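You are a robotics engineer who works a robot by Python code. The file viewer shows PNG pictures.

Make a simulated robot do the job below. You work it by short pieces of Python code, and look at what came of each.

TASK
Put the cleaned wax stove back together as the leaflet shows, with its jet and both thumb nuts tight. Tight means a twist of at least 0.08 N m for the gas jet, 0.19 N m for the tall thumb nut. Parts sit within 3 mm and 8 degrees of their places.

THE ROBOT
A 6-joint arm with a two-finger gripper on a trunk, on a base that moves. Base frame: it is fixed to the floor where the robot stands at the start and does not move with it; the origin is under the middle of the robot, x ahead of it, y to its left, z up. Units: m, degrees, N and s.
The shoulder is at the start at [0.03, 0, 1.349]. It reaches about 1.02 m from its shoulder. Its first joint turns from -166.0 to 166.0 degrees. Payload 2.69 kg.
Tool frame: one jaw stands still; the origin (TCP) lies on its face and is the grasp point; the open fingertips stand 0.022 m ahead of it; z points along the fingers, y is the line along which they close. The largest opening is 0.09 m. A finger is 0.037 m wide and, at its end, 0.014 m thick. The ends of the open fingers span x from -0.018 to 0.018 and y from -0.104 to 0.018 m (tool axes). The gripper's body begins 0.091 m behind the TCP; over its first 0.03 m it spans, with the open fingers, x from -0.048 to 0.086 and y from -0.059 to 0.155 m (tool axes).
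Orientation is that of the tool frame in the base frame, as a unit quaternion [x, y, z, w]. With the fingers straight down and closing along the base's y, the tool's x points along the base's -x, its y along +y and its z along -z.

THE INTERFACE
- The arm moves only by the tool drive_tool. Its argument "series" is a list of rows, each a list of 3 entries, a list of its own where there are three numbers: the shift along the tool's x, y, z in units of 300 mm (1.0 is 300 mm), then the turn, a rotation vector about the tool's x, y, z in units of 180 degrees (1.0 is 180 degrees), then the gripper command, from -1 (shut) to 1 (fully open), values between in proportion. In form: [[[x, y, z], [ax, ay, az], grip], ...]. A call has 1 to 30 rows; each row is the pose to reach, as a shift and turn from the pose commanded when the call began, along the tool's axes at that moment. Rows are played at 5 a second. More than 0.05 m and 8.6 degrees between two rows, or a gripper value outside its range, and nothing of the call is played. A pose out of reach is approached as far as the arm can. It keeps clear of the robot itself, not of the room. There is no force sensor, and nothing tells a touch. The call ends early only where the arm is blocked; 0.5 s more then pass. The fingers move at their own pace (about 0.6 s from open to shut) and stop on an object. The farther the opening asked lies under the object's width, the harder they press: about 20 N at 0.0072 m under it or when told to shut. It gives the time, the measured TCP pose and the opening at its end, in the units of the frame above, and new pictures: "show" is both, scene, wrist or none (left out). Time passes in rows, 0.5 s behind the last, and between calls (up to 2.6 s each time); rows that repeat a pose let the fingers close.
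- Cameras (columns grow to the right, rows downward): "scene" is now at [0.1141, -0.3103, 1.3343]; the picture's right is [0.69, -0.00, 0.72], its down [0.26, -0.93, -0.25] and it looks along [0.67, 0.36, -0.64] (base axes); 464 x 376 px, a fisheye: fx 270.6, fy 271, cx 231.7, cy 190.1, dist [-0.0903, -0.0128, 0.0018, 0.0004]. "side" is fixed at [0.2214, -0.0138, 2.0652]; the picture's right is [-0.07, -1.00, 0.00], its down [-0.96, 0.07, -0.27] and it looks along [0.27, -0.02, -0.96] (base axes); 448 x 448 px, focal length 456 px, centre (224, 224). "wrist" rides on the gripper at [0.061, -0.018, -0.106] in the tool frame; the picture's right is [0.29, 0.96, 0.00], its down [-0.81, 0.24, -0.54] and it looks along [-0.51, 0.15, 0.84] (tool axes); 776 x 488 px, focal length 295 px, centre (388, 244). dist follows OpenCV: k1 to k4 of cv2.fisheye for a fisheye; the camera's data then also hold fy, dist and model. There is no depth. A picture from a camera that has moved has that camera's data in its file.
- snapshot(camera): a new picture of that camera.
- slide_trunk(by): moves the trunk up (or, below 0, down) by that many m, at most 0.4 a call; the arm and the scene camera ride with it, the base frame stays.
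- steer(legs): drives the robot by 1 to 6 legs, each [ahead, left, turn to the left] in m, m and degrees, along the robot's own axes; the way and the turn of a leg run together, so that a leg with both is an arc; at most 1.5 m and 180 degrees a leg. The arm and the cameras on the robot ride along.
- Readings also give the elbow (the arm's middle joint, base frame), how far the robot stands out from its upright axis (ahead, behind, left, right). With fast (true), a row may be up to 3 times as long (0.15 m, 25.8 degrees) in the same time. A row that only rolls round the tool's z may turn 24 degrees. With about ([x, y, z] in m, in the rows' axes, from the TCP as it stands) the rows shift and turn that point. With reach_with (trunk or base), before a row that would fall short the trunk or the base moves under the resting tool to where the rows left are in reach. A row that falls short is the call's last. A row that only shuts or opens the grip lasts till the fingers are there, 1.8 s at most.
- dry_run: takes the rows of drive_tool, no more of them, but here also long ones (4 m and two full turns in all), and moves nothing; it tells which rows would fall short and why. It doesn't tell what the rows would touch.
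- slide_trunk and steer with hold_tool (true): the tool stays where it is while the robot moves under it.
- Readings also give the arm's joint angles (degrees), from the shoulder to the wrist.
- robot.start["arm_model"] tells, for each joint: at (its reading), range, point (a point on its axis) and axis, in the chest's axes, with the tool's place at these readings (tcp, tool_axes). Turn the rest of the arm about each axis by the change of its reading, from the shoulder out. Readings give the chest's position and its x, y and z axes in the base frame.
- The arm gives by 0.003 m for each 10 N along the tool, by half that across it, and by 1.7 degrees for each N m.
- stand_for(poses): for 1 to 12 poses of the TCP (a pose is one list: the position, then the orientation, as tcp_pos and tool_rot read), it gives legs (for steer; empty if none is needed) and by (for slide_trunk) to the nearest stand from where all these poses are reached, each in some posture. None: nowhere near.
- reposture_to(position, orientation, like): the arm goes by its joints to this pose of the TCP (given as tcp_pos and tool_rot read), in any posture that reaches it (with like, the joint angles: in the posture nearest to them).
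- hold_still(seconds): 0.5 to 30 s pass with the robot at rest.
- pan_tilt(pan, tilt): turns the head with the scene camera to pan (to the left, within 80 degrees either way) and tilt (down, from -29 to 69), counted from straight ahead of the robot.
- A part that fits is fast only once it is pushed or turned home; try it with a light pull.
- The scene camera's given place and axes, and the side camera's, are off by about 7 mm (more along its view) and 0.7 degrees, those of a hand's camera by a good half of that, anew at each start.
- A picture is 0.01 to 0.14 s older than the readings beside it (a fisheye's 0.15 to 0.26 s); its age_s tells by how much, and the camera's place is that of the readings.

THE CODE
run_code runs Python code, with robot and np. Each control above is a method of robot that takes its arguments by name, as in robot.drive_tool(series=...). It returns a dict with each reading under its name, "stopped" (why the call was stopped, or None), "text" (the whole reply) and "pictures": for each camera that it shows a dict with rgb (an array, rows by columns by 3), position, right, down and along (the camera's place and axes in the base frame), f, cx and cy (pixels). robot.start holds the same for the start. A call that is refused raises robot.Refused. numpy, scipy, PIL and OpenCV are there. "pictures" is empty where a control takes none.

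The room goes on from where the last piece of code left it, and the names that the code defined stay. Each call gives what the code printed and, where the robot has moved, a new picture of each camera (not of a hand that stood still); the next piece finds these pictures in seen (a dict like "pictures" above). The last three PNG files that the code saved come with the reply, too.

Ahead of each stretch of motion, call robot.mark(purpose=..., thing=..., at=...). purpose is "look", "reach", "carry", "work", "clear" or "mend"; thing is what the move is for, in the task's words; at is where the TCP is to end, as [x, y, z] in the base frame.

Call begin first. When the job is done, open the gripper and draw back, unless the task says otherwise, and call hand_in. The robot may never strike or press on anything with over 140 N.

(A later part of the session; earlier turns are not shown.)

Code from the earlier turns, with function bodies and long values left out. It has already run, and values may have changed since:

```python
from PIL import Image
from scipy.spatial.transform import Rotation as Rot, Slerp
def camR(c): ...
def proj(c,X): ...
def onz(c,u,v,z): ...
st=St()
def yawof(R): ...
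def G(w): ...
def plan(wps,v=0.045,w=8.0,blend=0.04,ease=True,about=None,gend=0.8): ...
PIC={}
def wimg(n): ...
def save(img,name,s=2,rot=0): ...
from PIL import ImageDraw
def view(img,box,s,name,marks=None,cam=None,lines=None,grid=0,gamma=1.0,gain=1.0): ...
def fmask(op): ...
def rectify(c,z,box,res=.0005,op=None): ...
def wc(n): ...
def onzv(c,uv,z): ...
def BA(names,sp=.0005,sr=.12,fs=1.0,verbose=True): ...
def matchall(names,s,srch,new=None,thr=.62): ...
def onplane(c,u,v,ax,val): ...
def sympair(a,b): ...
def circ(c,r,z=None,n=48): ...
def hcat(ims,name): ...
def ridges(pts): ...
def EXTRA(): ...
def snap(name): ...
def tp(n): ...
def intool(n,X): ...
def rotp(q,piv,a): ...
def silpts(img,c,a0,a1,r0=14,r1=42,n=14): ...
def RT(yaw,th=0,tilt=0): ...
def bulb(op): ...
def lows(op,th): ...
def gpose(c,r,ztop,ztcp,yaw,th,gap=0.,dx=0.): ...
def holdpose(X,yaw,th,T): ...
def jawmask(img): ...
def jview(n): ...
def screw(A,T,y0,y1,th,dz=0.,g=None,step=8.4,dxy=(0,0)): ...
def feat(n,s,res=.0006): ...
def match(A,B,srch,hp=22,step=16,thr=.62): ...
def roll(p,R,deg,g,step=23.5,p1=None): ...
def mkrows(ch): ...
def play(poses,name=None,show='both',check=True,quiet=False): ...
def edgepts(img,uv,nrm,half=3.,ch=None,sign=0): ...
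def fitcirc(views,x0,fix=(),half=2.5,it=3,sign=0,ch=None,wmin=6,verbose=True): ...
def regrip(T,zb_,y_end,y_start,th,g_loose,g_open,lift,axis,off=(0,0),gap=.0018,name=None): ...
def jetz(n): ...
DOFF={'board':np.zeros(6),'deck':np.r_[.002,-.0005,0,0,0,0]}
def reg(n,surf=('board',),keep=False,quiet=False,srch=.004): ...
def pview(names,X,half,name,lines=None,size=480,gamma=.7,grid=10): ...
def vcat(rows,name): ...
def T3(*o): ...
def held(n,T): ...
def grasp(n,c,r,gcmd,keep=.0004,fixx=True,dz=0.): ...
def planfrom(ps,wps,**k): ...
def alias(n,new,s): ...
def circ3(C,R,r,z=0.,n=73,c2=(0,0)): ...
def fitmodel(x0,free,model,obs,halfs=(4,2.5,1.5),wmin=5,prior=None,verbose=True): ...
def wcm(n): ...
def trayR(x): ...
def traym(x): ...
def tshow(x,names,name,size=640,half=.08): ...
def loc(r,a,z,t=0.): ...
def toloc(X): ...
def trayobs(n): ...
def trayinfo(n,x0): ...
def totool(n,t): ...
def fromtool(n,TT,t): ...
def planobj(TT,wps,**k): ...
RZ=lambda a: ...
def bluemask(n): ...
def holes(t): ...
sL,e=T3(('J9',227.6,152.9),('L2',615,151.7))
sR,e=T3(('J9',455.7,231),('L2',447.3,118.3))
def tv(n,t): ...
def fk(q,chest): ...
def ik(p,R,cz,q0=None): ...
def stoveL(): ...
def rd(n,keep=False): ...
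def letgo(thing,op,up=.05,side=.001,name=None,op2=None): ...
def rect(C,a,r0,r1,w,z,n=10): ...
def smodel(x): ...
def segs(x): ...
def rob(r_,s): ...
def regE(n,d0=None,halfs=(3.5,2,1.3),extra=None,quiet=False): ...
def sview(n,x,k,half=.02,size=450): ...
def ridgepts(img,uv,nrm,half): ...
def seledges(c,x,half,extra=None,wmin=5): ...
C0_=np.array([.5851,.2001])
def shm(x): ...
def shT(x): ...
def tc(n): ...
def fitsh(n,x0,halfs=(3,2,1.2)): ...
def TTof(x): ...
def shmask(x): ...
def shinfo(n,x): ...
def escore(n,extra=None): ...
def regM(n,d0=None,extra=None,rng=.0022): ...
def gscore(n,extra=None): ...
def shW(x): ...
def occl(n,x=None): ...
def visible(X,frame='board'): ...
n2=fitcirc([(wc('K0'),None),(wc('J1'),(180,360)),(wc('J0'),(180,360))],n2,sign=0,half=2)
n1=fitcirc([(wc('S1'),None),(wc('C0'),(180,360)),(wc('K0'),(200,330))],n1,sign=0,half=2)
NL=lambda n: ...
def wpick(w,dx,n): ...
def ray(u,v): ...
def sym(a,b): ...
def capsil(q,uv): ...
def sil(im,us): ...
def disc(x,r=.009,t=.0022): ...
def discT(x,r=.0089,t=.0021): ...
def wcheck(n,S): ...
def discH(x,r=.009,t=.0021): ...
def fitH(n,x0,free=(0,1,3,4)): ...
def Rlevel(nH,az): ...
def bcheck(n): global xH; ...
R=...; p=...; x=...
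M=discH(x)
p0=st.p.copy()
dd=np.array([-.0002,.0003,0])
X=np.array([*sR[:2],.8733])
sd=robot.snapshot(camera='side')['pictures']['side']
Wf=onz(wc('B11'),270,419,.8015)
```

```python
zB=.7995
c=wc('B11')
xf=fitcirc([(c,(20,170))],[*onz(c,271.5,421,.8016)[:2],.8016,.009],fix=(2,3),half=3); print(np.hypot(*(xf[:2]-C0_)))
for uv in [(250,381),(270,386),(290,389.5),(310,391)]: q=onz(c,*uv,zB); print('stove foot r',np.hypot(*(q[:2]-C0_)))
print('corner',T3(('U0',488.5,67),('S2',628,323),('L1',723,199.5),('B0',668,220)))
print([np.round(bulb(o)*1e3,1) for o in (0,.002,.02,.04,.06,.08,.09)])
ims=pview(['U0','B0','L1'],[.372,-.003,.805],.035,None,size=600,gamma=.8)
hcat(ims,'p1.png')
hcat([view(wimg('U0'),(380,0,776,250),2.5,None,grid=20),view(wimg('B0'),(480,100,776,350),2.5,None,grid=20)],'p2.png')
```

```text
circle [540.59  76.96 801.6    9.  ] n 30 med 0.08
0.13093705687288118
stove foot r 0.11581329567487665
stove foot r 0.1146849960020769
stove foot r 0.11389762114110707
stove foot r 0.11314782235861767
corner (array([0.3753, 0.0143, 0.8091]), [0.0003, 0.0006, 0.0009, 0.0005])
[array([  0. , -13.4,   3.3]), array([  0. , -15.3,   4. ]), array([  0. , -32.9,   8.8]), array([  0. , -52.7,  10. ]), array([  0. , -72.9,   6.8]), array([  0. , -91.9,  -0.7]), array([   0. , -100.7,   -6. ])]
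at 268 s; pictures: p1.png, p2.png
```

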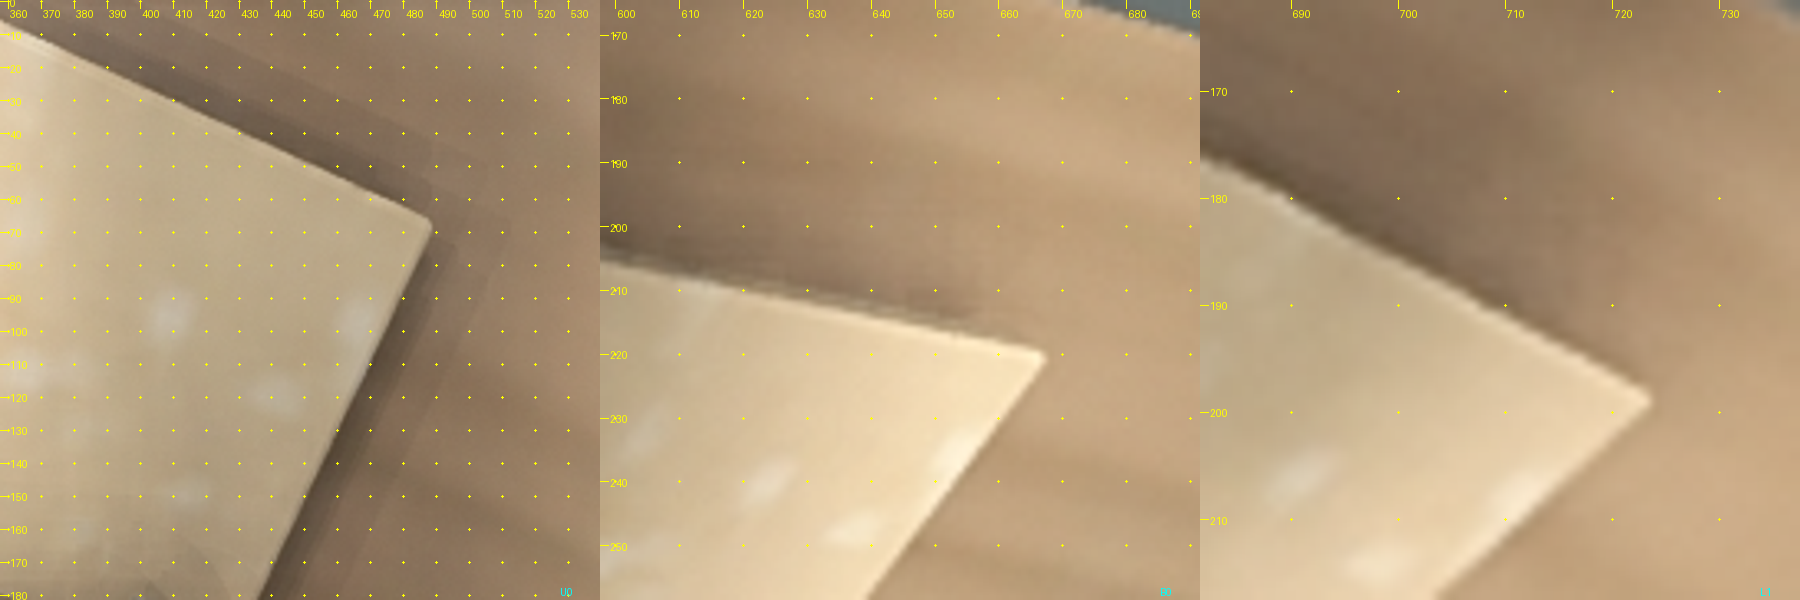

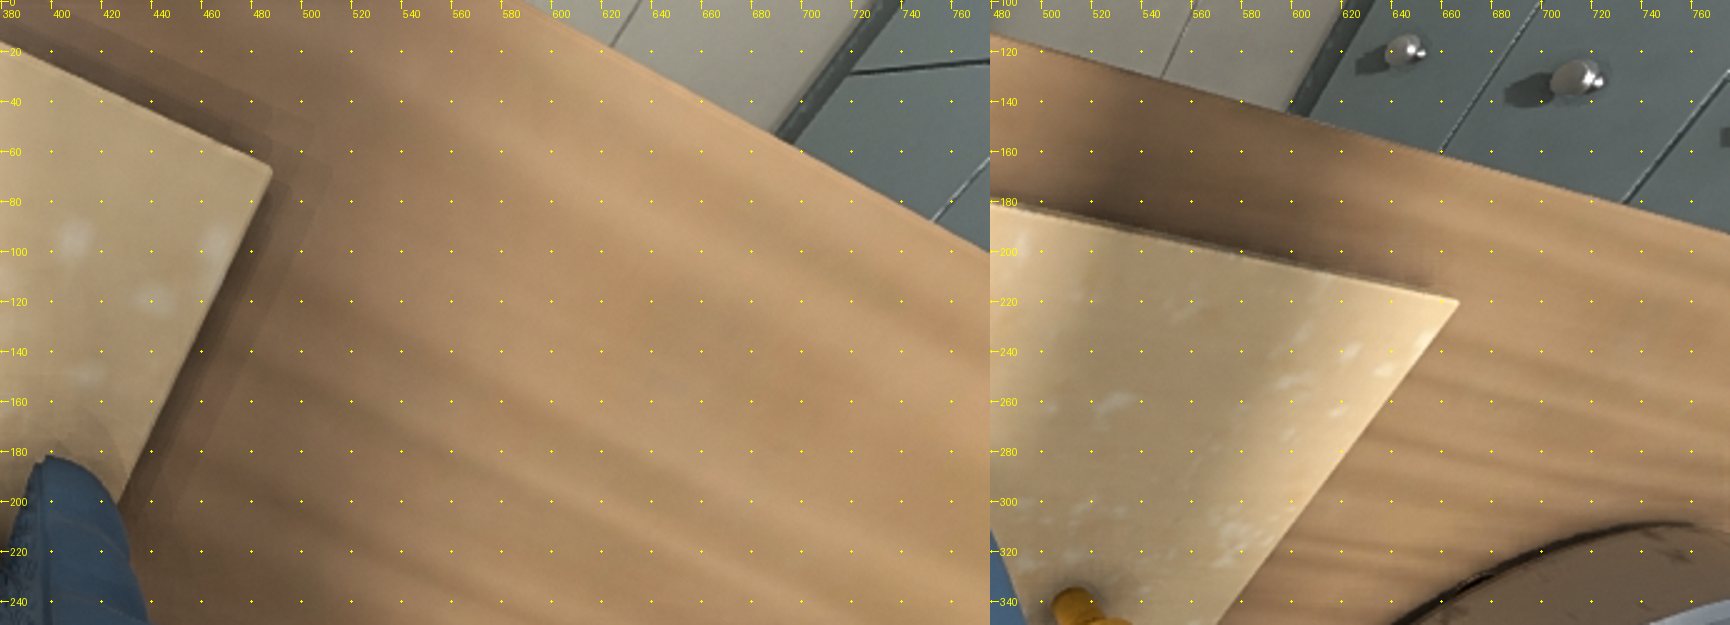

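```python
import inspect
rs=robot.snapshot(camera='side'); rc=robot.snapshot(camera='scene'); 
save(rs['pictures']['side']['rgb'],'p1.png',2)
save(rc['pictures']['scene']['rgb'],'p2.png',2)
save(wimg('B11'),'p3.png',1.5) if False else Image.fromarray(wimg('B11')).resize((1164,732),Image.BICUBIC).save('p3.png')
print(rs['text'][:1500])
print(type(ray), ray)
```

```text
taken
<class 'function'> <function ray at 0x7f80bca54360>
at 268 s; pictures: p1.png, p2.png, p3.png
```

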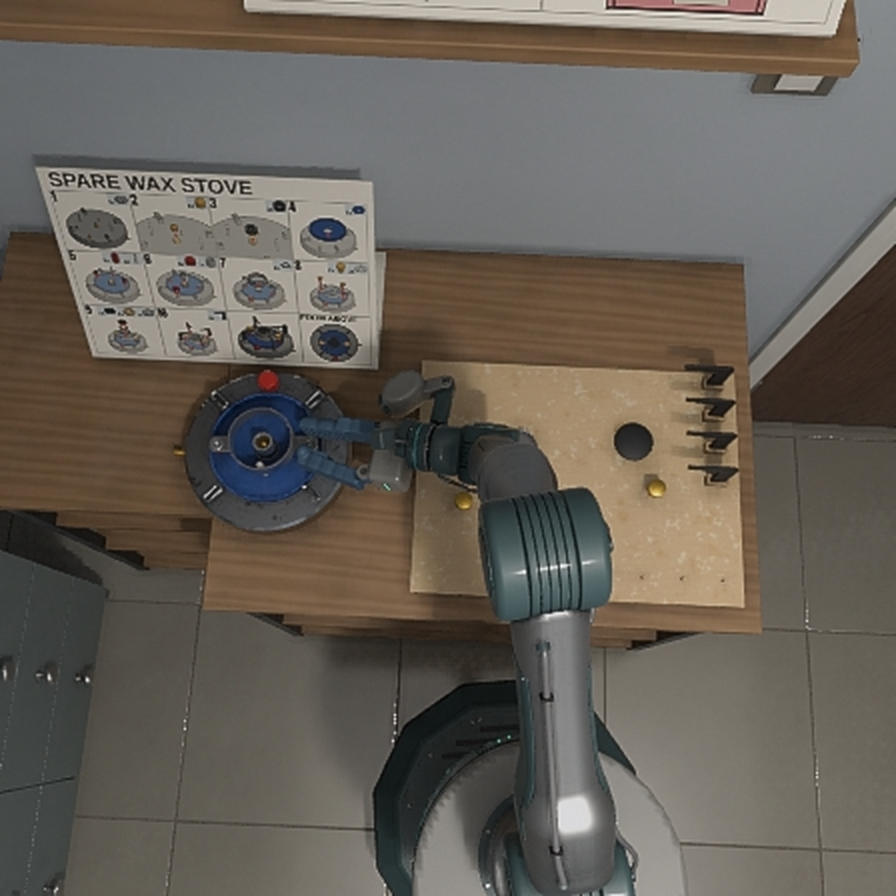

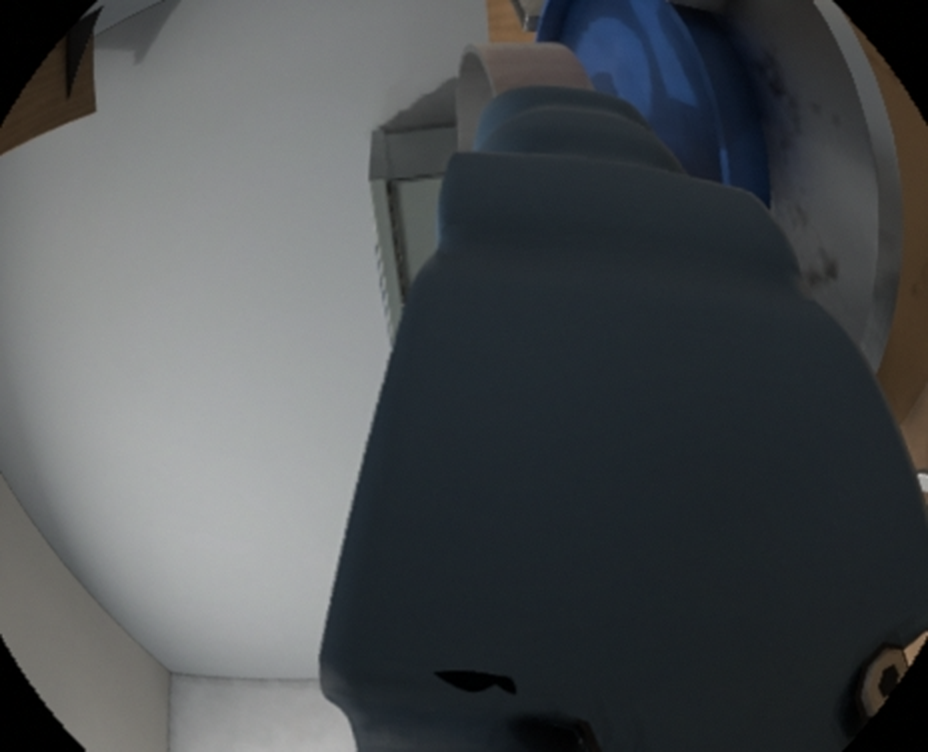

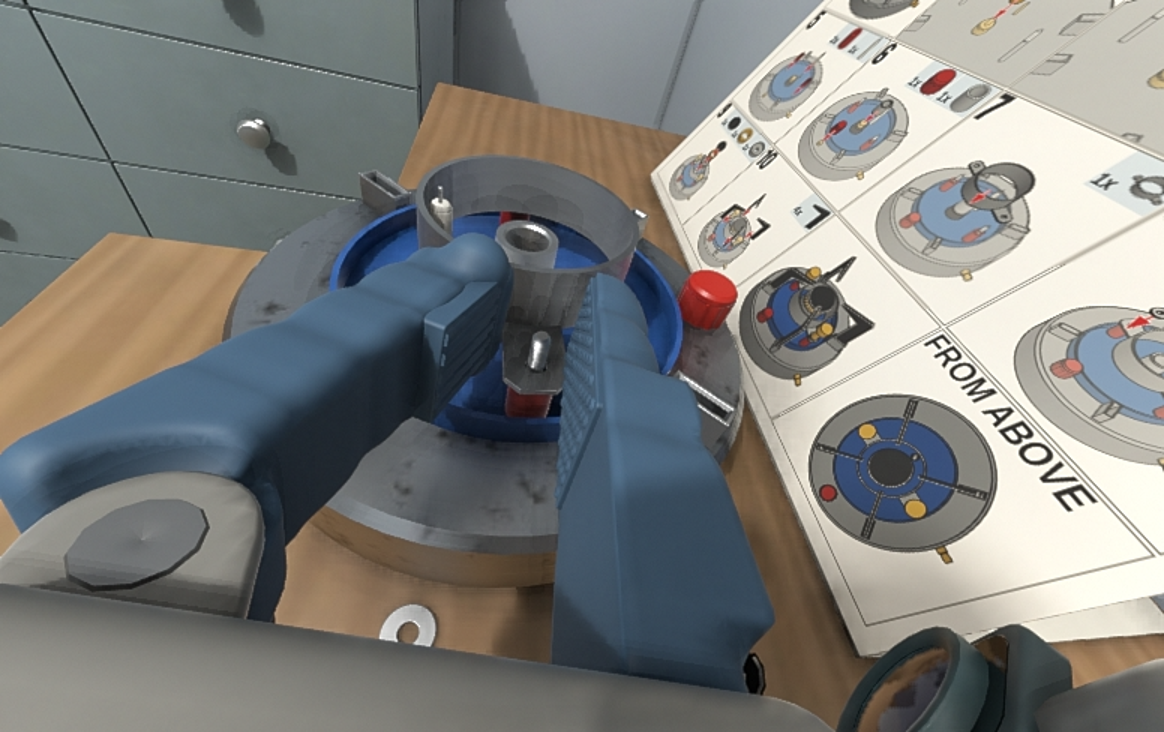

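```python
np.set_printoptions(precision=4,suppress=True,linewidth=170)
for n in [k for k in PIC if k[0] in 'AB']:
    e=PIC[n]; r=e['r']; Rm=Rot.from_quat(r['tool_rot'])
    th_=np.degrees(np.arcsin(e['R'].apply([0,1,0])[2]))
    print(n,'cmd',e['p'],'meas-cmd',np.round((np.array(r['tcp_pos'])-e['p'])*1e3,1),'rot',np.round(np.degrees((Rm*e['R'].inv()).as_rotvec()),2),'yaw %.0f th %.1f'%(yawof(e['R']),th_),'op %.1f'%(r['opening']*1e3),'d',np.round(e.get('d',np.zeros(6))[:3]*1e3,1))
A_=np.array([.3753,.0143,.81])
for n in PIC:
    try:
        c=wc(n); Y=(A_-c['position'])@camR(c)
        u,v=proj(c,A_)[0]
        if Y[2]>0 and 0<u<776 and 0<v<488 and fmask(PIC[n]['r']['opening'])[int(v),int(u)]==0: print(n,round(u),round(v),round(float(np.linalg.norm(Y)),3),'d' in PIC[n],np.round(c['position'],3))
    except Exception as ex: pass
```

```text
A0 cmd [ 0.3743 -0.2077  0.845 ] meas-cmd [ 1.9 -1.7 -1.7] rot [ 0.13 -0.07 -0.2 ] yaw 84 th 9.0 op 23.7 d [ 0.8 -1.8 -1.2]
A1 cmd [ 0.3754 -0.2069  0.8345] meas-cmd [ 3.2 -1.4 -0. ] rot [ 0.13 -0.07 -0.2 ] yaw 84 th 9.0 op 23.7 d [ 0.9 -1.2 -0.9]
A2 cmd [ 0.3764 -0.207   0.8342] meas-cmd [ 2.9 -2.9  2.6] rot [ 0.2  -0.16 -0.28] yaw 84 th 9.0 op 10.8 d [ 1.3 -1.4  2.2]
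A3 cmd [ 0.3762 -0.2076  0.8354] meas-cmd [ 2.9 -2.1  0.7] rot [-0.01  0.04 -0.2 ] yaw 84 th 11.5 op 20.7 d [ 1.1 -1.5 -0.1]
A4 cmd [ 0.3764 -0.2076  0.8306] meas-cmd [ 3.3 -1.1  2.9] rot [-0.02 -0.12 -0.2 ] yaw 84 th 11.5 op 10.3 d [ 2.5 -1.1  2.7]
A5 cmd [ 0.3764 -0.2076  0.8306] meas-cmd [ 3.3 -1.1  2.9] rot [-0.02 -0.12 -0.2 ] yaw 84 th 11.5 op 10.3 d [ 2.5 -1.1  2.7]
A6 cmd [ 0.3756 -0.2076  0.8346] meas-cmd [ 3.2 -2.1  2.1] rot [-0.1  -0.03 -0.19] yaw 84 th 11.5 op 19.2 d [ 1.2 -1.4  0.7]
A7 cmd [ 0.3705 -0.2522  0.8349] meas-cmd [ 1.1 -2.4  0.6] rot [-0.25  0.11 -0.25] yaw 84 th 8.6 op 21.8 d [ 0.5 -1.5  0.1]
A8 cmd [ 0.3712 -0.2522  0.8313] meas-cmd [ 2.9 -1.6  2.9] rot [-0.26 -0.06 -0.25] yaw 84 th 8.6 op 21.8 d [ 1.3 -1.5  1.6]
A9 cmd [ 0.3712 -0.2522  0.8313] meas-cmd [ 3.  -1.8  2.4] rot [ 0.05 -0.24 -0.27] yaw 84 th 8.6 op 17.3 d [ 1.4 -1.7  1. ]
A10 cmd [ 0.3708 -0.2522  0.8349] meas-cmd [ 3.8 -1.4  0.6] rot [-0.12 -0.39 -0.26] yaw 84 th 8.6 op 17.5 d [ 1.7 -1.5  0. ]
A11 cmd [0.5758 0.2683 0.8998] meas-cmd [ 5.  -1.8  1.3] rot [-0.06 -0.08 -0.16] yaw 86 th 8.6 op 17.5 d [3.8 0.3 1. ]
A12 cmd [0.5765 0.2675 0.8976] meas-cmd [ 4.7 -2.7  0.3] rot [-0.21 -0.08  0.02] yaw 86 th 8.6 op 17.5 d [ 3.1 -0.  -0.1]
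A13 cmd [0.5771 0.2675 0.8976] meas-cmd [ 4.2 -2.5  0.3] rot [-0.21 -0.08  0.02] yaw 86 th 8.6 op 17.5 d [ 2.6  0.3 -0.1]
A14 cmd [0.5773 0.2672 0.8963] meas-cmd [ 4.9 -2.3  0.3] rot [-0.21 -0.08  0.02] yaw 86 th 8.6 op 17.5 d [ 3.6 -0.4  0.4]
A15 cmd [0.5773 0.2675 0.893 ] meas-cmd [ 4.2 -1.5 -0.4] rot [-0.21 -0.08  0.02] yaw 86 th 8.6 op 17.5 d [ 3.   0.1 -0.3]
A16 cmd [0.5763 0.2676 0.933 ] meas-cmd [ 4.8 -1.2 -0.3] rot [-0.29  0.01  0.02] yaw 86 th 8.6 op 22.7 d [ 3.1  0.6 -0.7]
B0 cmd [ 0.3683 -0.2006  0.8543] meas-cmd [ 4.6 -2.8  0.4] rot [-0.06 -0.2  -0.04] yaw -9 th 8.6 op 22.7 d [ 3.  -0.5 -0.3]
B1 cmd [ 0.3678 -0.2014  0.8346] meas-cmd [ 3.3 -2.5  0.2] rot [-0.06 -0.2  -0.04] yaw -9 th 8.6 op 22.7 d [ 2.  -0.4  0. ]
B2 cmd [ 0.3707 -0.2025  0.8328] meas-cmd [ 3.2 -1.2  0.6] rot [ 0.04 -0.19 -0.27] yaw -9 th 8.6 op 22.7 d [ 2.4 -0.4  0.5]
B3 cmd [ 0.3707 -0.2025  0.8328] meas-cmd [ 3.2 -1.3  0.6] rot [ 0.16 -0.2  -0.27] yaw -9 th 8.6 op 17.1 d [ 2.3 -0.4  0.4]
B4 cmd [ 0.3678 -0.2022  0.8656] meas-cmd [ 2.2 -1.6  2. ] rot [ 0.04 -0.19 -0.27] yaw -9 th 8.6 op 17.1 d [0. 0. 0.]
B5 cmd [ 0.3678 -0.2022  0.8656] meas-cmd [ 2.2 -1.6  2. ] rot [ 0.04 -0.19 -0.27] yaw -9 th 8.6 op 17.1 d [0. 0. 0.]
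B6 cmd [0.5834 0.1199 0.9016] meas-cmd [ 4.4 -2.1 -0.4] rot [-0.04 -0.05 -0.04] yaw -119 th -3.4 op 17.1 d [ 6.1 -1.  -0.6]
B7 cmd [0.5824 0.1247 0.8968] meas-cmd [ 3.3 -2.3 -0.4] rot [ 0.01 -0.13 -0.08] yaw -119 th -3.4 op 17.1 d [ 5.6 -0.7 -0.3]
B8 cmd [0.5826 0.1247 0.8935] meas-cmd [ 3.8 -1.7  0.8] rot [ 0.03 -0.    0.02] yaw -119 th -3.4 op 16.3 d [ 6.  -0.7 -0.5]
B9 cmd [0.5826 0.1247 0.8935] meas-cmd [ 3.8 -1.7  0.8] rot [ 0.03 -0.    0.02] yaw -119 th -3.4 op 16.3 d [ 6.  -0.7 -0.5]
B10 cmd [0.5831 0.1248 0.892 ] meas-cmd [ 5.  -4.   0.5] rot [-0.02  0.07  0.06] yaw -119 th -3.4 op 21.1 d [ 5.7 -1.4 -0.6]
B11 cmd [0.5831 0.1248 0.892 ] meas-cmd [ 5.  -4.   0.5] rot [-0.02  0.07  0.06] yaw -119 th -3.4 op 21.1 d [ 5.7 -1.4 -0.6]
L1 724 199 0.494 True [ 0.357 -0.377  1.111]
J0 231 391 0.435 True [ 0.659 -0.245  1.014]
J14 204 408 0.375 True [0.59  0.27  0.982]
J18 204 409 0.375 True [0.59 0.27 0.98]
J21 729 154 0.344 True [0.64  0.155 0.98 ]
J23 201 412 0.375 True [0.59  0.271 0.979]
J27 201 410 0.375 True [0.59 0.27 0.98]
J28 200 412 0.376 True [0.592 0.27  0.979]
C0 609 211 0.193 True [ 0.381 -0.126  0.943]
J28b 204 411 0.375 True [0.589 0.272 0.979]
C0b 609 211 0.193 True [ 0.381 -0.126  0.943]
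S2 630 325 0.235 True [ 0.276 -0.155  0.939]
S8 537 379 0.432 True [0.652 0.267 1.025]
S9 539 380 0.431 True [0.651 0.268 1.023]
S10 554 413 0.414 True [0.65  0.269 0.985]
S11 535 373 0.437 True [0.651 0.269 1.034]
U0 489 68 0.143 True [ 0.382 -0.025  0.947]
W2 77 280 0.41 True [0.615 0.26  1.035]
W3 77 284 0.407 True [0.611 0.261 1.031]
W4 72 288 0.404 True [0.612 0.262 1.024]
W5 64 292 0.403 True [0.614 0.262 1.019]
A0 337 415 0.323 True [ 0.402 -0.275  0.951]
A1 338 426 0.318 True [ 0.404 -0.274  0.941]
A2 340 423 0.319 True [ 0.405 -0.274  0.944]
A3 338 424 0.32 True [ 0.409 -0.276  0.941]
A4 340 426 0.319 True [ 0.41  -0.275  0.939]
A5 340 426 0.319 True [ 0.41  -0.275  0.939]
A6 337 424 0.319 True [ 0.409 -0.275  0.941]
B0 668 221 0.293 True [ 0.312 -0.226  0.965]
B1 695 236 0.284 True [ 0.31  -0.227  0.946]
B2 702 232 0.284 True [ 0.313 -0.228  0.945]
B3 702 232 0.284 True [ 0.313 -0.228  0.944]
B4 652 218 0.301 False [ 0.308 -0.227  0.977]
B5 652 218 0.301 False [ 0.308 -0.227  0.977]
at 268 s; pictures: none, as the robot has not moved
```

```python
def rview(n,z,box,res=.0005,lines=None,s=1,gamma=.8):
    c=wc(n); img,m,xs_,ys_=rectify(c,z,box,res,PIC[n]['r']['opening'])
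    im=Image.fromarray((((img/255.)**gamma)*255).astype(np.uint8)); d=ImageDraw.Draw(im)
    T=lambda X:((box[3]-X[1])/res,(box[1]-X[0])/res)
    stp=.02 if res>=.0003 else .005
    for x in np.arange(np.ceil(box[0]/stp)*stp,box[1],stp):
        d.text((2,T((x,0))[1]-5),'%.3f'%x,fill=(255,255,0))
        for y in np.arange(np.ceil(box[2]/stp)*stp,box[3],stp):
            u,v=T((x,y)); d.ellipse([u-1,v-1,u+1,v+1],fill=(255,255,0))
    for y in np.arange(np.ceil(box[2]/stp/2)*stp*2,box[3],stp*2): d.text((T((0,y))[0]-12,2),'%.3f'%y,fill=(255,255,0))
    for L_ in (lines or []): d.line([T(q) for q in L_],fill=(0,255,0))
    d.text((im.width-40,im.height-14),n,fill=(0,255,255))
    return im
box=(.30,.56,-.12,.14)
hcat([rview('U0',zB,box),rview('C0',zB,box),rview('B0',zB,box)],'p1.png')
Image.fromarray(wimg('U0')).resize((1164,732),Image.BICUBIC).save('p2.png')
Image.fromarray(wimg('C0')).resize((1164,732),Image.BICUBIC).save('p3.png')
```

```text
at 268 s; pictures: p1.png, p2.png, p3.png
```

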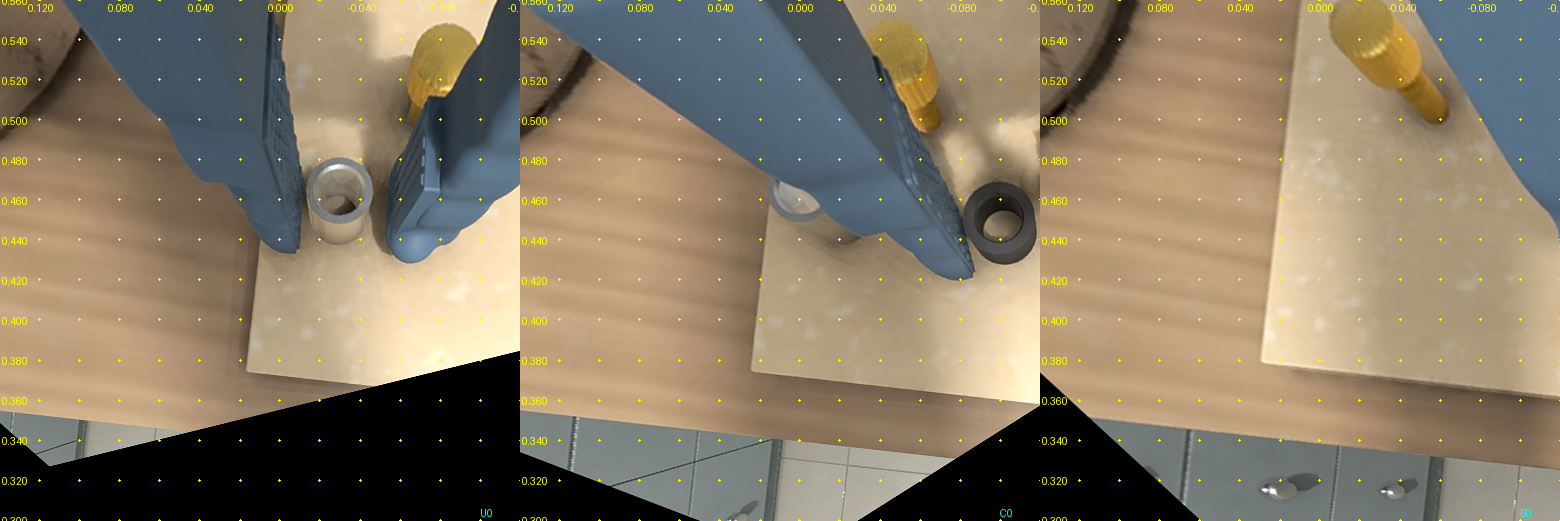

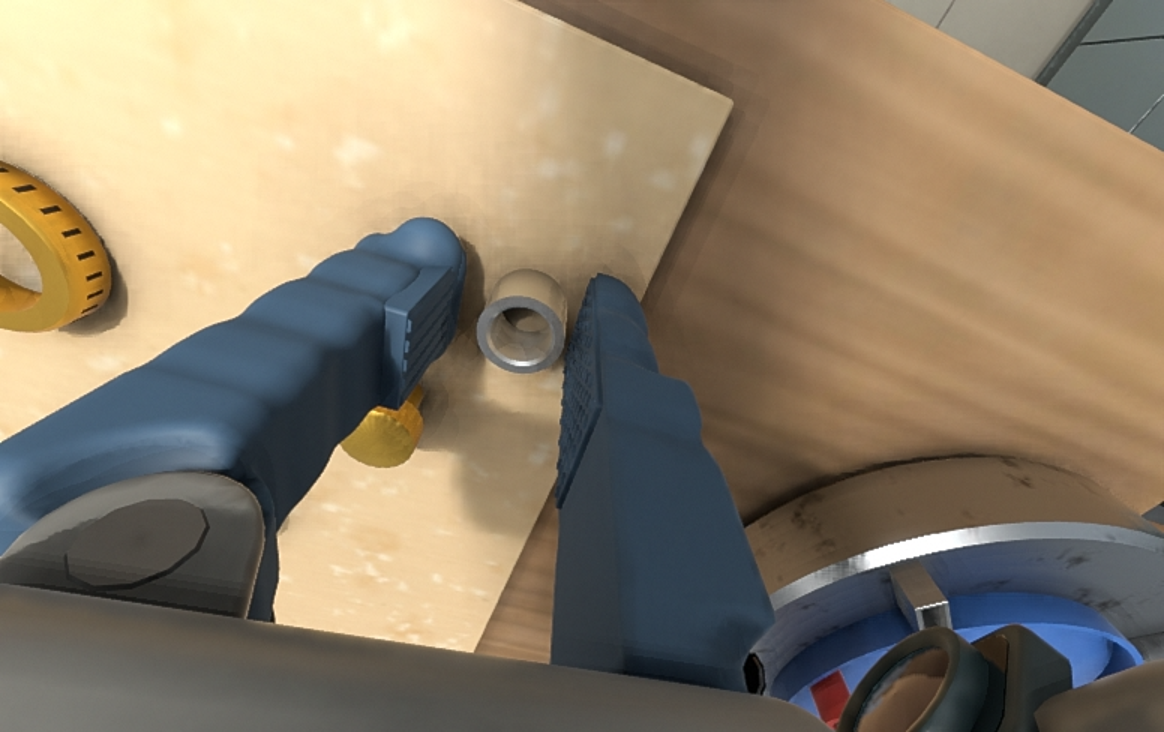

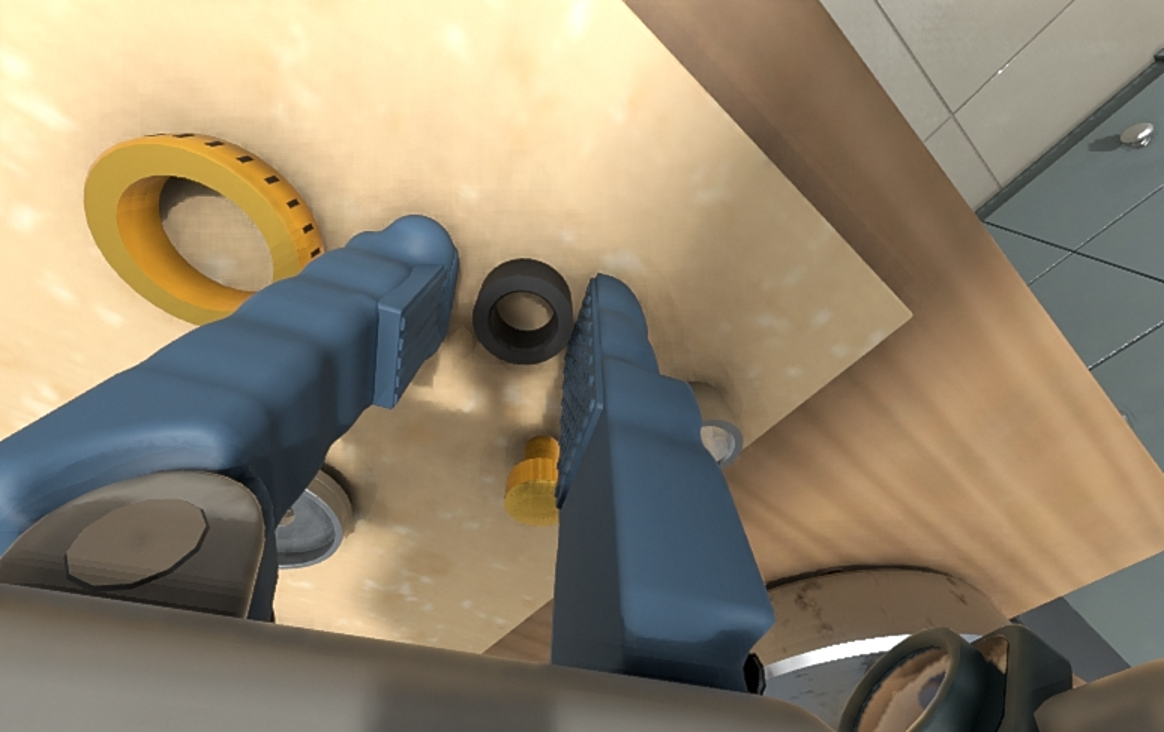

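```python
def hand(op):
    P_={}
    pts=[]
    for z,yb in ((.023,.004),(.018,.011),(.01,.015),(0,.018),(-.015,.024),(-.03,.031),(-.06,.04),(-.09,.046)):
        w=.0165 if z>.02 else .0185
        for x in np.linspace(-w,w,7):
            for y in np.linspace(-.001,yb,4): pts.append((x*(1 if y>0 else .0165/w),y,z))
    P_['fix']=np.array(pts)
    C=bulb(op); pv=np.array([0,-.048,-.083]); ax=(C-pv)/np.linalg.norm(C-pv); nr=np.array([0,ax[2],-ax[1]]); pts=[]
    for s in np.linspace(0,1,9):
        for x in np.linspace(-.0225,.0225,7):
            for t in (-1,0,1): pts.append(pv+(C-pv)*s+nr*t*(.012 if s>.9 else .015)*(1 if abs(x)<.02 else .4)+[x,0,0])
    for x in np.linspace(-.015,.015,5):
        for a in np.radians([-60,-30,0,30,60]): pts.append(C+.0092*(ax*np.cos(a)+nr*np.sin(a))+[x,0,0])
    P_['mov']=np.array(pts)
    P_['body']=np.array([(x,y,z) for x in np.linspace(-.048,.086,9) for y in np.linspace(-.059,.155,12) for z in (-.091,-.121,-.17)]+[(x,y,-.058) for x in (-.02,0,.02) for y in (.035,.055,.08)])
    return P_
def sdcyl(Q,c,r,z0,z1):
    a=np.hypot(Q[:,0]-c[0],Q[:,1]-c[1])-r; b=np.maximum(Q[:,2]-z1,z0-Q[:,2]); return np.hypot(np.maximum(a,0),np.maximum(b,0))+np.minimum(np.maximum(a,b),0)
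def sdbox(Q,c,az,h):
    D=np.abs(Rot.from_euler('z',-az,degrees=True).apply(Q-np.array(c)))-h; return np.linalg.norm(np.maximum(D,0),axis=1)+np.minimum(D.max(1),0)
dv=lambda a:np.array([np.cos(np.radians(a)),np.sin(np.radians(a)),0.])
CC=np.array([C0_[0],C0_[1],0.])
OB={'base':('c',CC,.114,.79,.845),'tray':('c',CC,.080,.79,.860),'shield':('c',CC,.0436,.79,.8946),'sL':('c',sL,.003,.79,.8837),'sR':('c',sR,.003,.79,.8837),'knob':('c',(.6796,.1947),.013,.79,.865),
 'n1':('c',n1,.0124,.79,.8382),'n2':('c',n2,.0124,.79,.8382),'head':('c',(.567,-.149),.031,.79,.835),'ring':('c',(.463,-.185),.028,.79,.823),'cap':('c',(.567,-.317),.029,.79,.825),
 'board':('b',A_+dv(-6.4)*.17+dv(-96.4)*.23-[0,0,.01],-6.4,np.array([.17,.23,.01])),'bench':('b',np.array([.342,.02,zB])+dv(-6.4)*.3-[0,0,.02],-6.4,np.array([.3,.7,.02]))}
for k in range(4): OB['sock%d'%k]=('b',CC+dv(41.8+90*k)*.0943+[0,0,.85],41.8+90*k,np.array([.014,.0055,.01]))
for k,q in enumerate([(0.50,-0.43),(0.55,-0.435),(0.60,-0.44),(0.645,-0.45)]): OB['sup%d'%k]=('b',np.array([q[0],q[1]+.02,.85]),-6.4,np.array([.006,.045,.035]))
def clear(ps,skip=(),lim=.012,d=(0,0,0)):
    best={}
    for i,(p,R,g) in enumerate(ps):
        for hn,Pt in hand((g+1)*.045).items():
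            Q=p+np.array(d)+R.apply(Pt)
            for k,o in OB.items():
                if k in skip: continue
                s=(sdcyl(Q,*o[1:]) if o[0]=='c' else sdbox(Q,*o[1:])).min()
                if s<best.get((hn,k),(9,))[0]: best[(hn,k)]=(s,i)
            m=(Q[:,1]>.02)&(Q[:,1]<.49)&(Q[:,2]<1.08)
            if m.any():
                s=((.72+(Q[m,2]-.8)*.53)-Q[m,0]).min()*.88
                if s<best.get((hn,'leaflet'),(9,))[0]: best[(hn,'leaflet')]=(s,i)
    print(len(ps),'rows;',', '.join('%s-%s %.1f@%d'%(*k,v[0]*1e3,v[1]) for k,v in sorted(best.items(),key=lambda a:a[1][0]) if v[0]<lim))
Wp=np.array([.5406,.0770,zB+.0021])
def pushpose(W,h,gap=0.,ox=0.,up=0.,th=0.):
    "fixed pad gap behind a flat washer at W, heading h; washer at tool x=ox; tip up over the bench"
    yaw=h-270; R=RT(yaw,th); tip=np.array([W[0],W[1],zB+up])-dv(h)*(.009+gap)
    return tip-R.apply([ox,-.001,.023]),R
ph,Rh=pushpose(Wp-[.003,0,0],165,.004,.007,.012)
Rm=lambda s: st.R*Rot.from_rotvec((st.R.inv()*Rh).as_rotvec()*s)
ps=plan([(st.p+[-.005,-.022,.026],Rm(.12),G(.03)),(np.array([.556,.066,.895]),Rm(.85),G(.08)),(ph,Rh,G(.09),.03)],blend=.02,w=8)
clear(ps,d=(.004,0,0),lim=.02)
q=np.array([-4,44,0,113,103,69,26])
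for p,R,g in ps: q,er=ik(p,R,1.02,q); print(p,q,er)
print(robot.dry_run(series=mkrows(ps))['text'])
```

```text
11 rows; fix-base 4.0@9, fix-sR 5.4@0, fix-bench 12.0@10
[0.5808 0.1142 0.9045] [ -4.  41.   0. 114.  99.  65.  30.] 0.0
[0.5771 0.103  0.9123] [ -4.  36.   0. 114.  92.  58.  37.] 0.0
[0.5738 0.096  0.9122] [ -5.  33.   0. 113.  84.  51.  45.] 0.0
[0.5705 0.0902 0.91  ] [ -7.  31.   0. 112.  75.  46.  54.] 0.0
[0.5674 0.0849 0.9068] [ -9.  30.   0. 111.  63.  41.  65.] 0.0
[0.5642 0.0796 0.9035] [-11.  29.   0. 109.  50.  39.  79.] 0.0
[0.561  0.0745 0.8991] [-13.  29.   0. 107.  35.  39.  92.] 0.0
[0.5577 0.0698 0.8923] [-16.  30.   0. 104.  22.  40. 105.] 0.0
[0.5541 0.0662 0.8772] [-18.  32.   0. 102.  10.  42. 116.] 0.0
[0.5508 0.0665 0.8478] [-20.  35.   0. 101.   3.  42. 123.] 0.0
[0.5493 0.0666 0.8345] [-21.  37.   0. 100.   0.  43. 126.] 0.0
every row is in reach
at 268 s; pictures: scene, wrist, side
```

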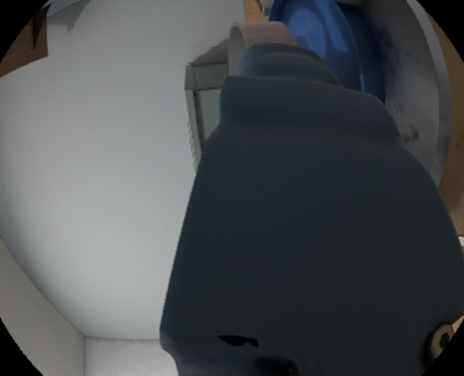

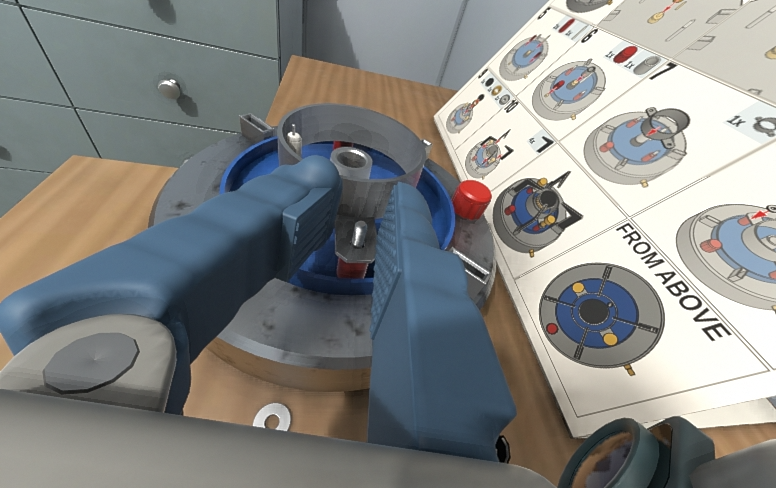

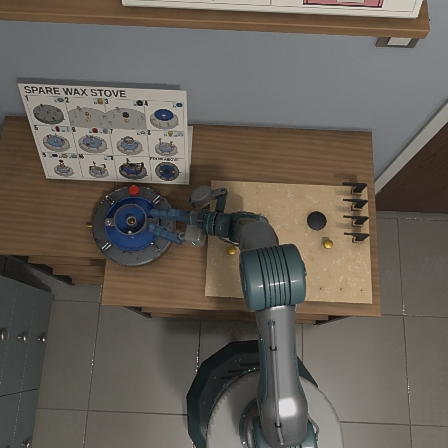

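```python
ph,Rh=pushpose(Wp-[.003,0,0],163,.004,.009,.012)
Rs_=st.R; Rm=lambda s: Rs_*Rot.from_rotvec((Rs_.inv()*Rh).as_rotvec()*s)
ps=plan([(st.p+[-.005,-.022,.026],Rm(.12),G(.03)),(np.array([.554,.060,.893]),Rm(.88),G(.08)),(ph,Rh,G(.09),.025)],blend=.02,w=8)
clear(ps,d=(.004,0,0),lim=.02)
robot.mark(purpose='mend',thing='washer',at=[float(a) for a in ph])
r=play(ps,'R0',show='wrist')
```

```text
12 rows; fix-sR 5.1@0, fix-base 7.5@11, fix-bench 12.0@11, fix-tray 20.0@0
t 271.2 tcp [0.5514 0.0624 0.8356] yaw -107.4 err mm [ 3.  -1.9  1.1] rot err [-0.18 -0.14 -0.41] open 0.0898 J [-21.0, 36.4, 0.0, 101.0, -0.3, 42.4, 128.6] chestz 1.0201 stop None
at 271 s; pictures: scene, wrist, side
```

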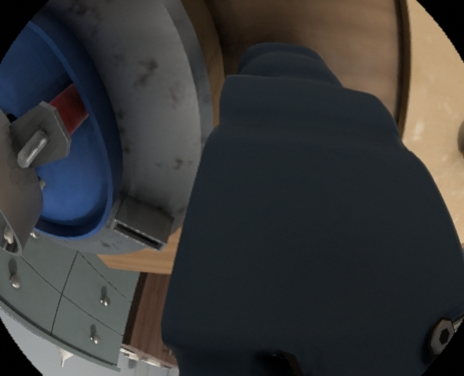

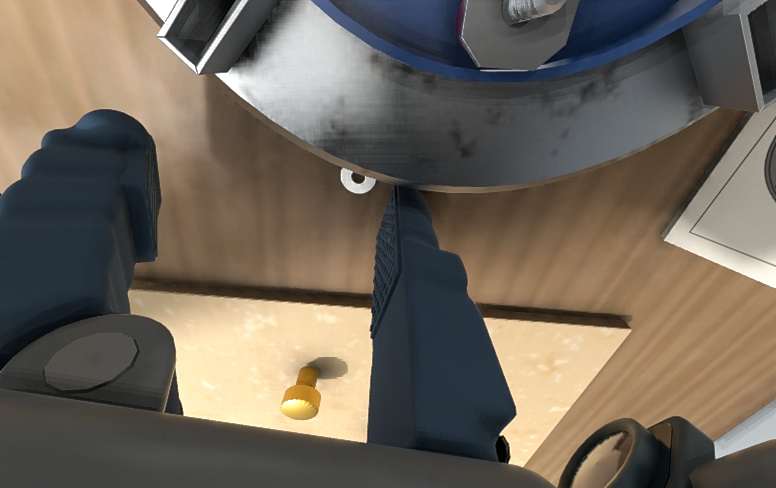

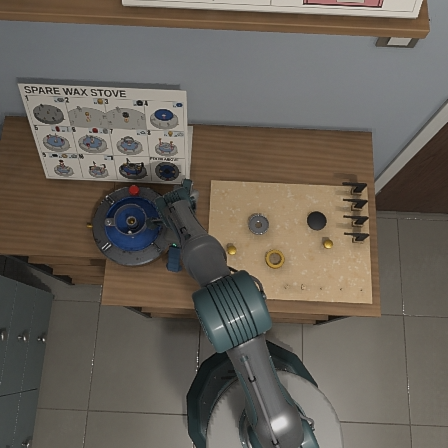

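```python
def wflat(n,uv=None,X0=None,rg=None,fixr=True,show='p1.png'):
    c=wc(n)
    if uv is not None: X0=onz(c,uv[0],uv[1],zB+.0021)
    x=fitcirc([(c,rg)],[X0[0],X0[1],zB+.0021,.009],fix=(2,3) if fixr else (2,),half=3.0,sign=0,wmin=4)
    T=intool(n,x[:3]); print('washer',np.round(x[:3],4),'in tool',np.round(T*1e3,1))
    p,R=tp(n); pad=p+R.apply(np.array([[-.015,-.001,.0225],[.015,-.001,.0225]]))
    if show: pview([n],x[:3],.025,show,lines=[circ(x[:3],x[3]),circ(x[:3],.0036),pad],size=700)
    return x[:3],T
PIC['R0']['d']=np.array([.002,-.0005,.0003,0,0,0])
W_,T_=wflat('R0',(358,178),rg=(150,340),fixr=False)
W_,T_=wflat('R0',(358,178),rg=(150,340))
```

```text
circle [536.74  78.28 801.6    8.98] n 38 med 0.09
washer [0.5367 0.0783 0.8016] in tool [  9.9 -17.3  33.2]
circle [536.76  78.3  801.6    9.  ] n 38 med 0.09
washer [0.5368 0.0783 0.8016] in tool [  9.9 -17.2  33.2]
at 271 s; pictures: p1.png
```

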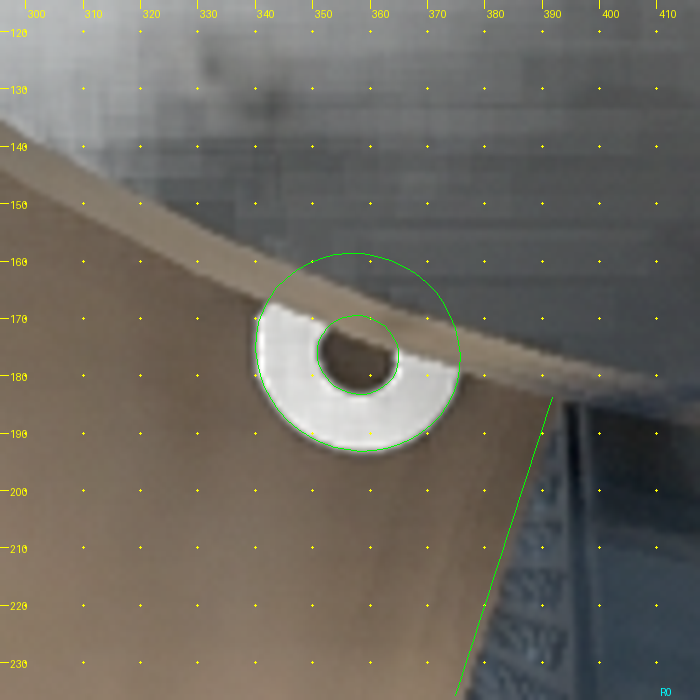

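```python
dW=np.array([.002,-.0005,.0003])
def pushpath(W,hs,ds,ox,up=-.0004,g=1.):
    out=[]; W=np.array(W,float); h0=hs[0]
    for i,(h,s) in enumerate(zip(hs[1:],ds)):
        W=W+dv((h+h0)/2)*s; h0=h; p,R=pushpose(W,h,0,ox[i] if hasattr(ox,'__len__') else ox,up); out.append((p-dW,R,g))
    return out,W
p1_,R1_=pushpose(W_,163,.005,.007,.003); p2_,_=pushpose(W_,163,.003,.007,-.0004)
ps=[(p1_-dW,R1_,1.),(p2_-dW,R1_,1.)]
pp_,We=pushpath(W_,[163,163,166,172,178,183],[.002,.006,.009,.009,.006],.007)
ps+=pp_; clear(ps,d=dW+[.002,0,0]); print(We)
robot.mark(purpose='mend',thing='washer',at=[float(a) for a in ps[-1][0]])
r=play(ps,'R1',show='wrist')
PIC['R1']['d']=np.r_[dW,0,0,0]; W1_,T_=wflat('R1',X0=We)
```

```text
7 rows; fix-base -1.0@6, fix-bench -0.4@1
[0.5053 0.0829 0.8016]
t 273.4 tcp [0.5167 0.0751 0.8225] yaw -87.2 err mm [ 3.1 -1.9  0.7] rot err [-0.08 -0.08 -0.25] open 0.0898 J [-23.7, 34.8, 0.0, 106.7, -0.2, 38.2, 111.1] chestz 1.0202 stop None
circle [505.85  82.88 801.6    9.  ] n 72 med 0.10
washer [0.5059 0.0829 0.8016] in tool [ 6.9 -9.4 20.5]
at 273 s; pictures: scene, wrist, side, p1.png
```

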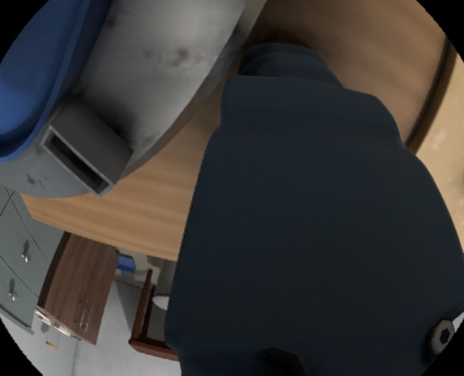

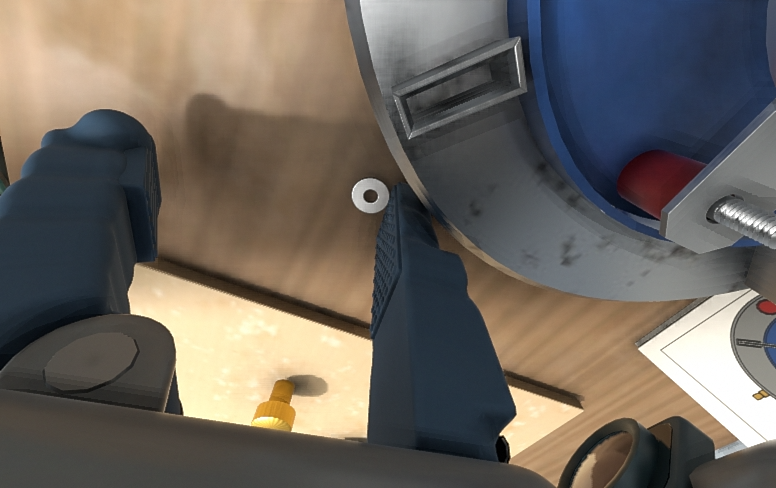

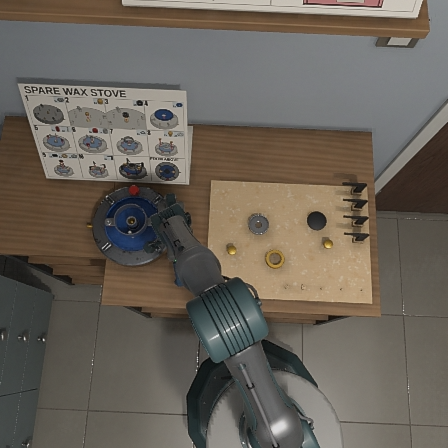

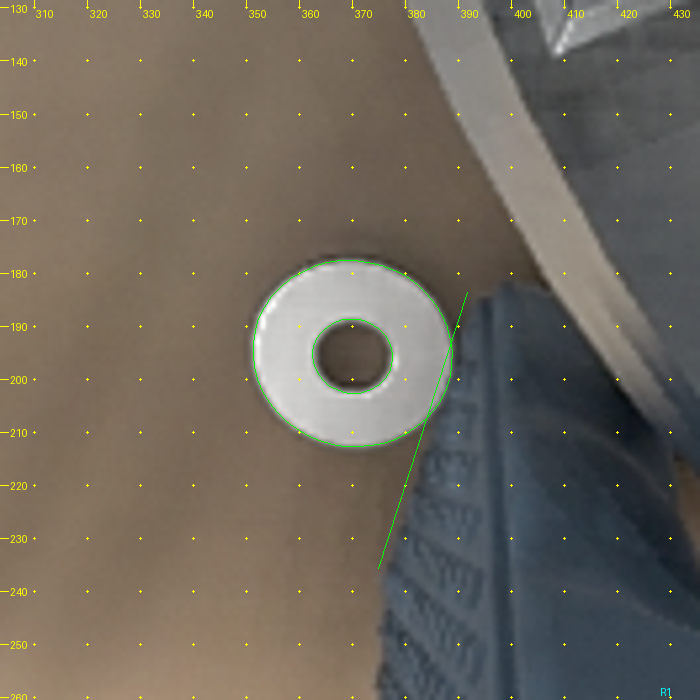

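```python
for n in ('R0','R1'):
    PIC[n]['d']=np.array([.003,-.0005,.0003,0,0,.008]); regM(n,extra=occl(n),rng=.002); PIC[n]['dd']=PIC[n]['d'].copy()
    PIC[n]['d']=np.r_[dW,0,0,0]; reg(n,('board',))
c=wc('R1')
PIC['R1']['d']=PIC['R1']['dd']; c=wc('R1')
for uv in [(346,10),(358,80),(382,132),(408,183),(437,221),(500,272),(600,299)]:
    X=onz(c,*uv,.840); print(uv,'r %.1f'%(np.hypot(*(X-CC)[:2])*1e3),np.round(intool('R1',X)*1e3,1))
PIC['R1']['d']=np.r_[dW,0,0,0]
```

```text
Traceback (most recent call last):
  File "code177", line 2, in <module>
    PIC[n]['d']=np.array([.003,-.0005,.0003,0,0,.008]); regM(n,extra=occl(n),rng=.002); PIC[n]['dd']=PIC[n]['d'].copy()
                                                        ~~~~^^^^^^^^^^^^^^^^^^^^^^^^^^
  File "code119", line 13, in regM
    regE(n,d,halfs=(1.8,1.3),extra=extra,quiet=True); res.append((escore(n,extra),PIC[n]['d'].copy()))
    ~~~~^^^^^^^^^^^^^^^^^^^^^^^^^^^^^^^^^^^^^^^^^^^^
  File "code102", line 36, in regE
    o=least_squares(f,PIC[n]['d'],x_scale=.001); PIC[n]['d']=o.x
  File "code102", line 35, in f
    PIC[n]['d']=d; return np.r_[rob(((proj(wc(n),P[i])-p)*nn).sum(1),.25*half)/.4*min(1,np.sqrt(60/len(i))),(d-d0)/([.002]*3+[np.radians(.15)]*3)]
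                                      ~~~~~~~~~~~~~~~~^~
ValueError: operands could not be broadcast together with shapes (0,2) (0,)
at 273 s; pictures: none, as the robot has not moved
```

```python
for n in ('R0','R1'):
    PIC[n]['d']=np.array([.003,-.0005,.0003,0,0,.008])
    try: regM(n,extra=None,rng=.002)
    except Exception as ex: print('fail',ex)
    PIC[n]['dd']=PIC[n]['d'].copy()
ims=[]
for n in ('R0','R1'):
    PIC[n]['d']=PIC[n]['dd'].copy(); c=wc(n)
    ims.append(view(c['rgb'],(150,0,776,330),1.2,None,cam=c,lines=[circ(CC,.110,z=.840),circ(sR,.003),circ(CC,.108,z=.844)],gamma=.7))
vcat([[ims[0]],[ims[1]]],'p1.png')
c=wc('R1')
for uv in [(346,10),(358,80),(382,132),(408,183),(437,221),(500,272),(600,299)]:
    X=onz(c,*uv,.840); print(uv,'r %.1f'%(np.hypot(*(X-CC)[:2])*1e3),np.round(intool('R1',X)*1e3,1))
for n in ('R0','R1'):
    PIC[n]['d']=np.r_[dW,0,0,0]; sv_=DOFF['board'].copy(); DOFF['board']=np.r_[dW,0,0,0]; reg(n,('board',)); DOFF['board']=sv_
```

```text
R0 edges 52 med 0.19 d mm [ 6.52 -1.47 -0.9 ] deg [0.11 0.09 0.72]
scores [31, 27, 27, 22]
R1 edges 55 med 0.13 d mm [ 5.55 -0.83  0.72] deg [0.18 0.04 0.86]
scores [35, 33, 30, 27]
(346, 10) r 115.8 [ 69.5 -30.4 -17.2]
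(358, 80) r 116.9 [ 55.3 -23.8 -17.3]
(382, 132) r 115.5 [ 44.  -13.5 -17.3]
(408, 183) r 115.7 [ 31.   -0.7 -17.4]
(437, 221) r 115.7 [ 20.5  13.9 -17.4]
(500, 272) r 116.1 [  6.5  46.5 -17.5]
(600, 299) r 115.0 [  6.   93.9 -17.5]
R0 board matches 273 med 0.17 d mm [ 1.95 -0.69 -1.01] deg [-0.17 -0.12 -0.01]
R1 board matches 164 med 0.18 d mm [ 1.84  0.21 -0.57] deg [-0.04 -0.24  0.1 ]
at 273 s; pictures: p1.png
```

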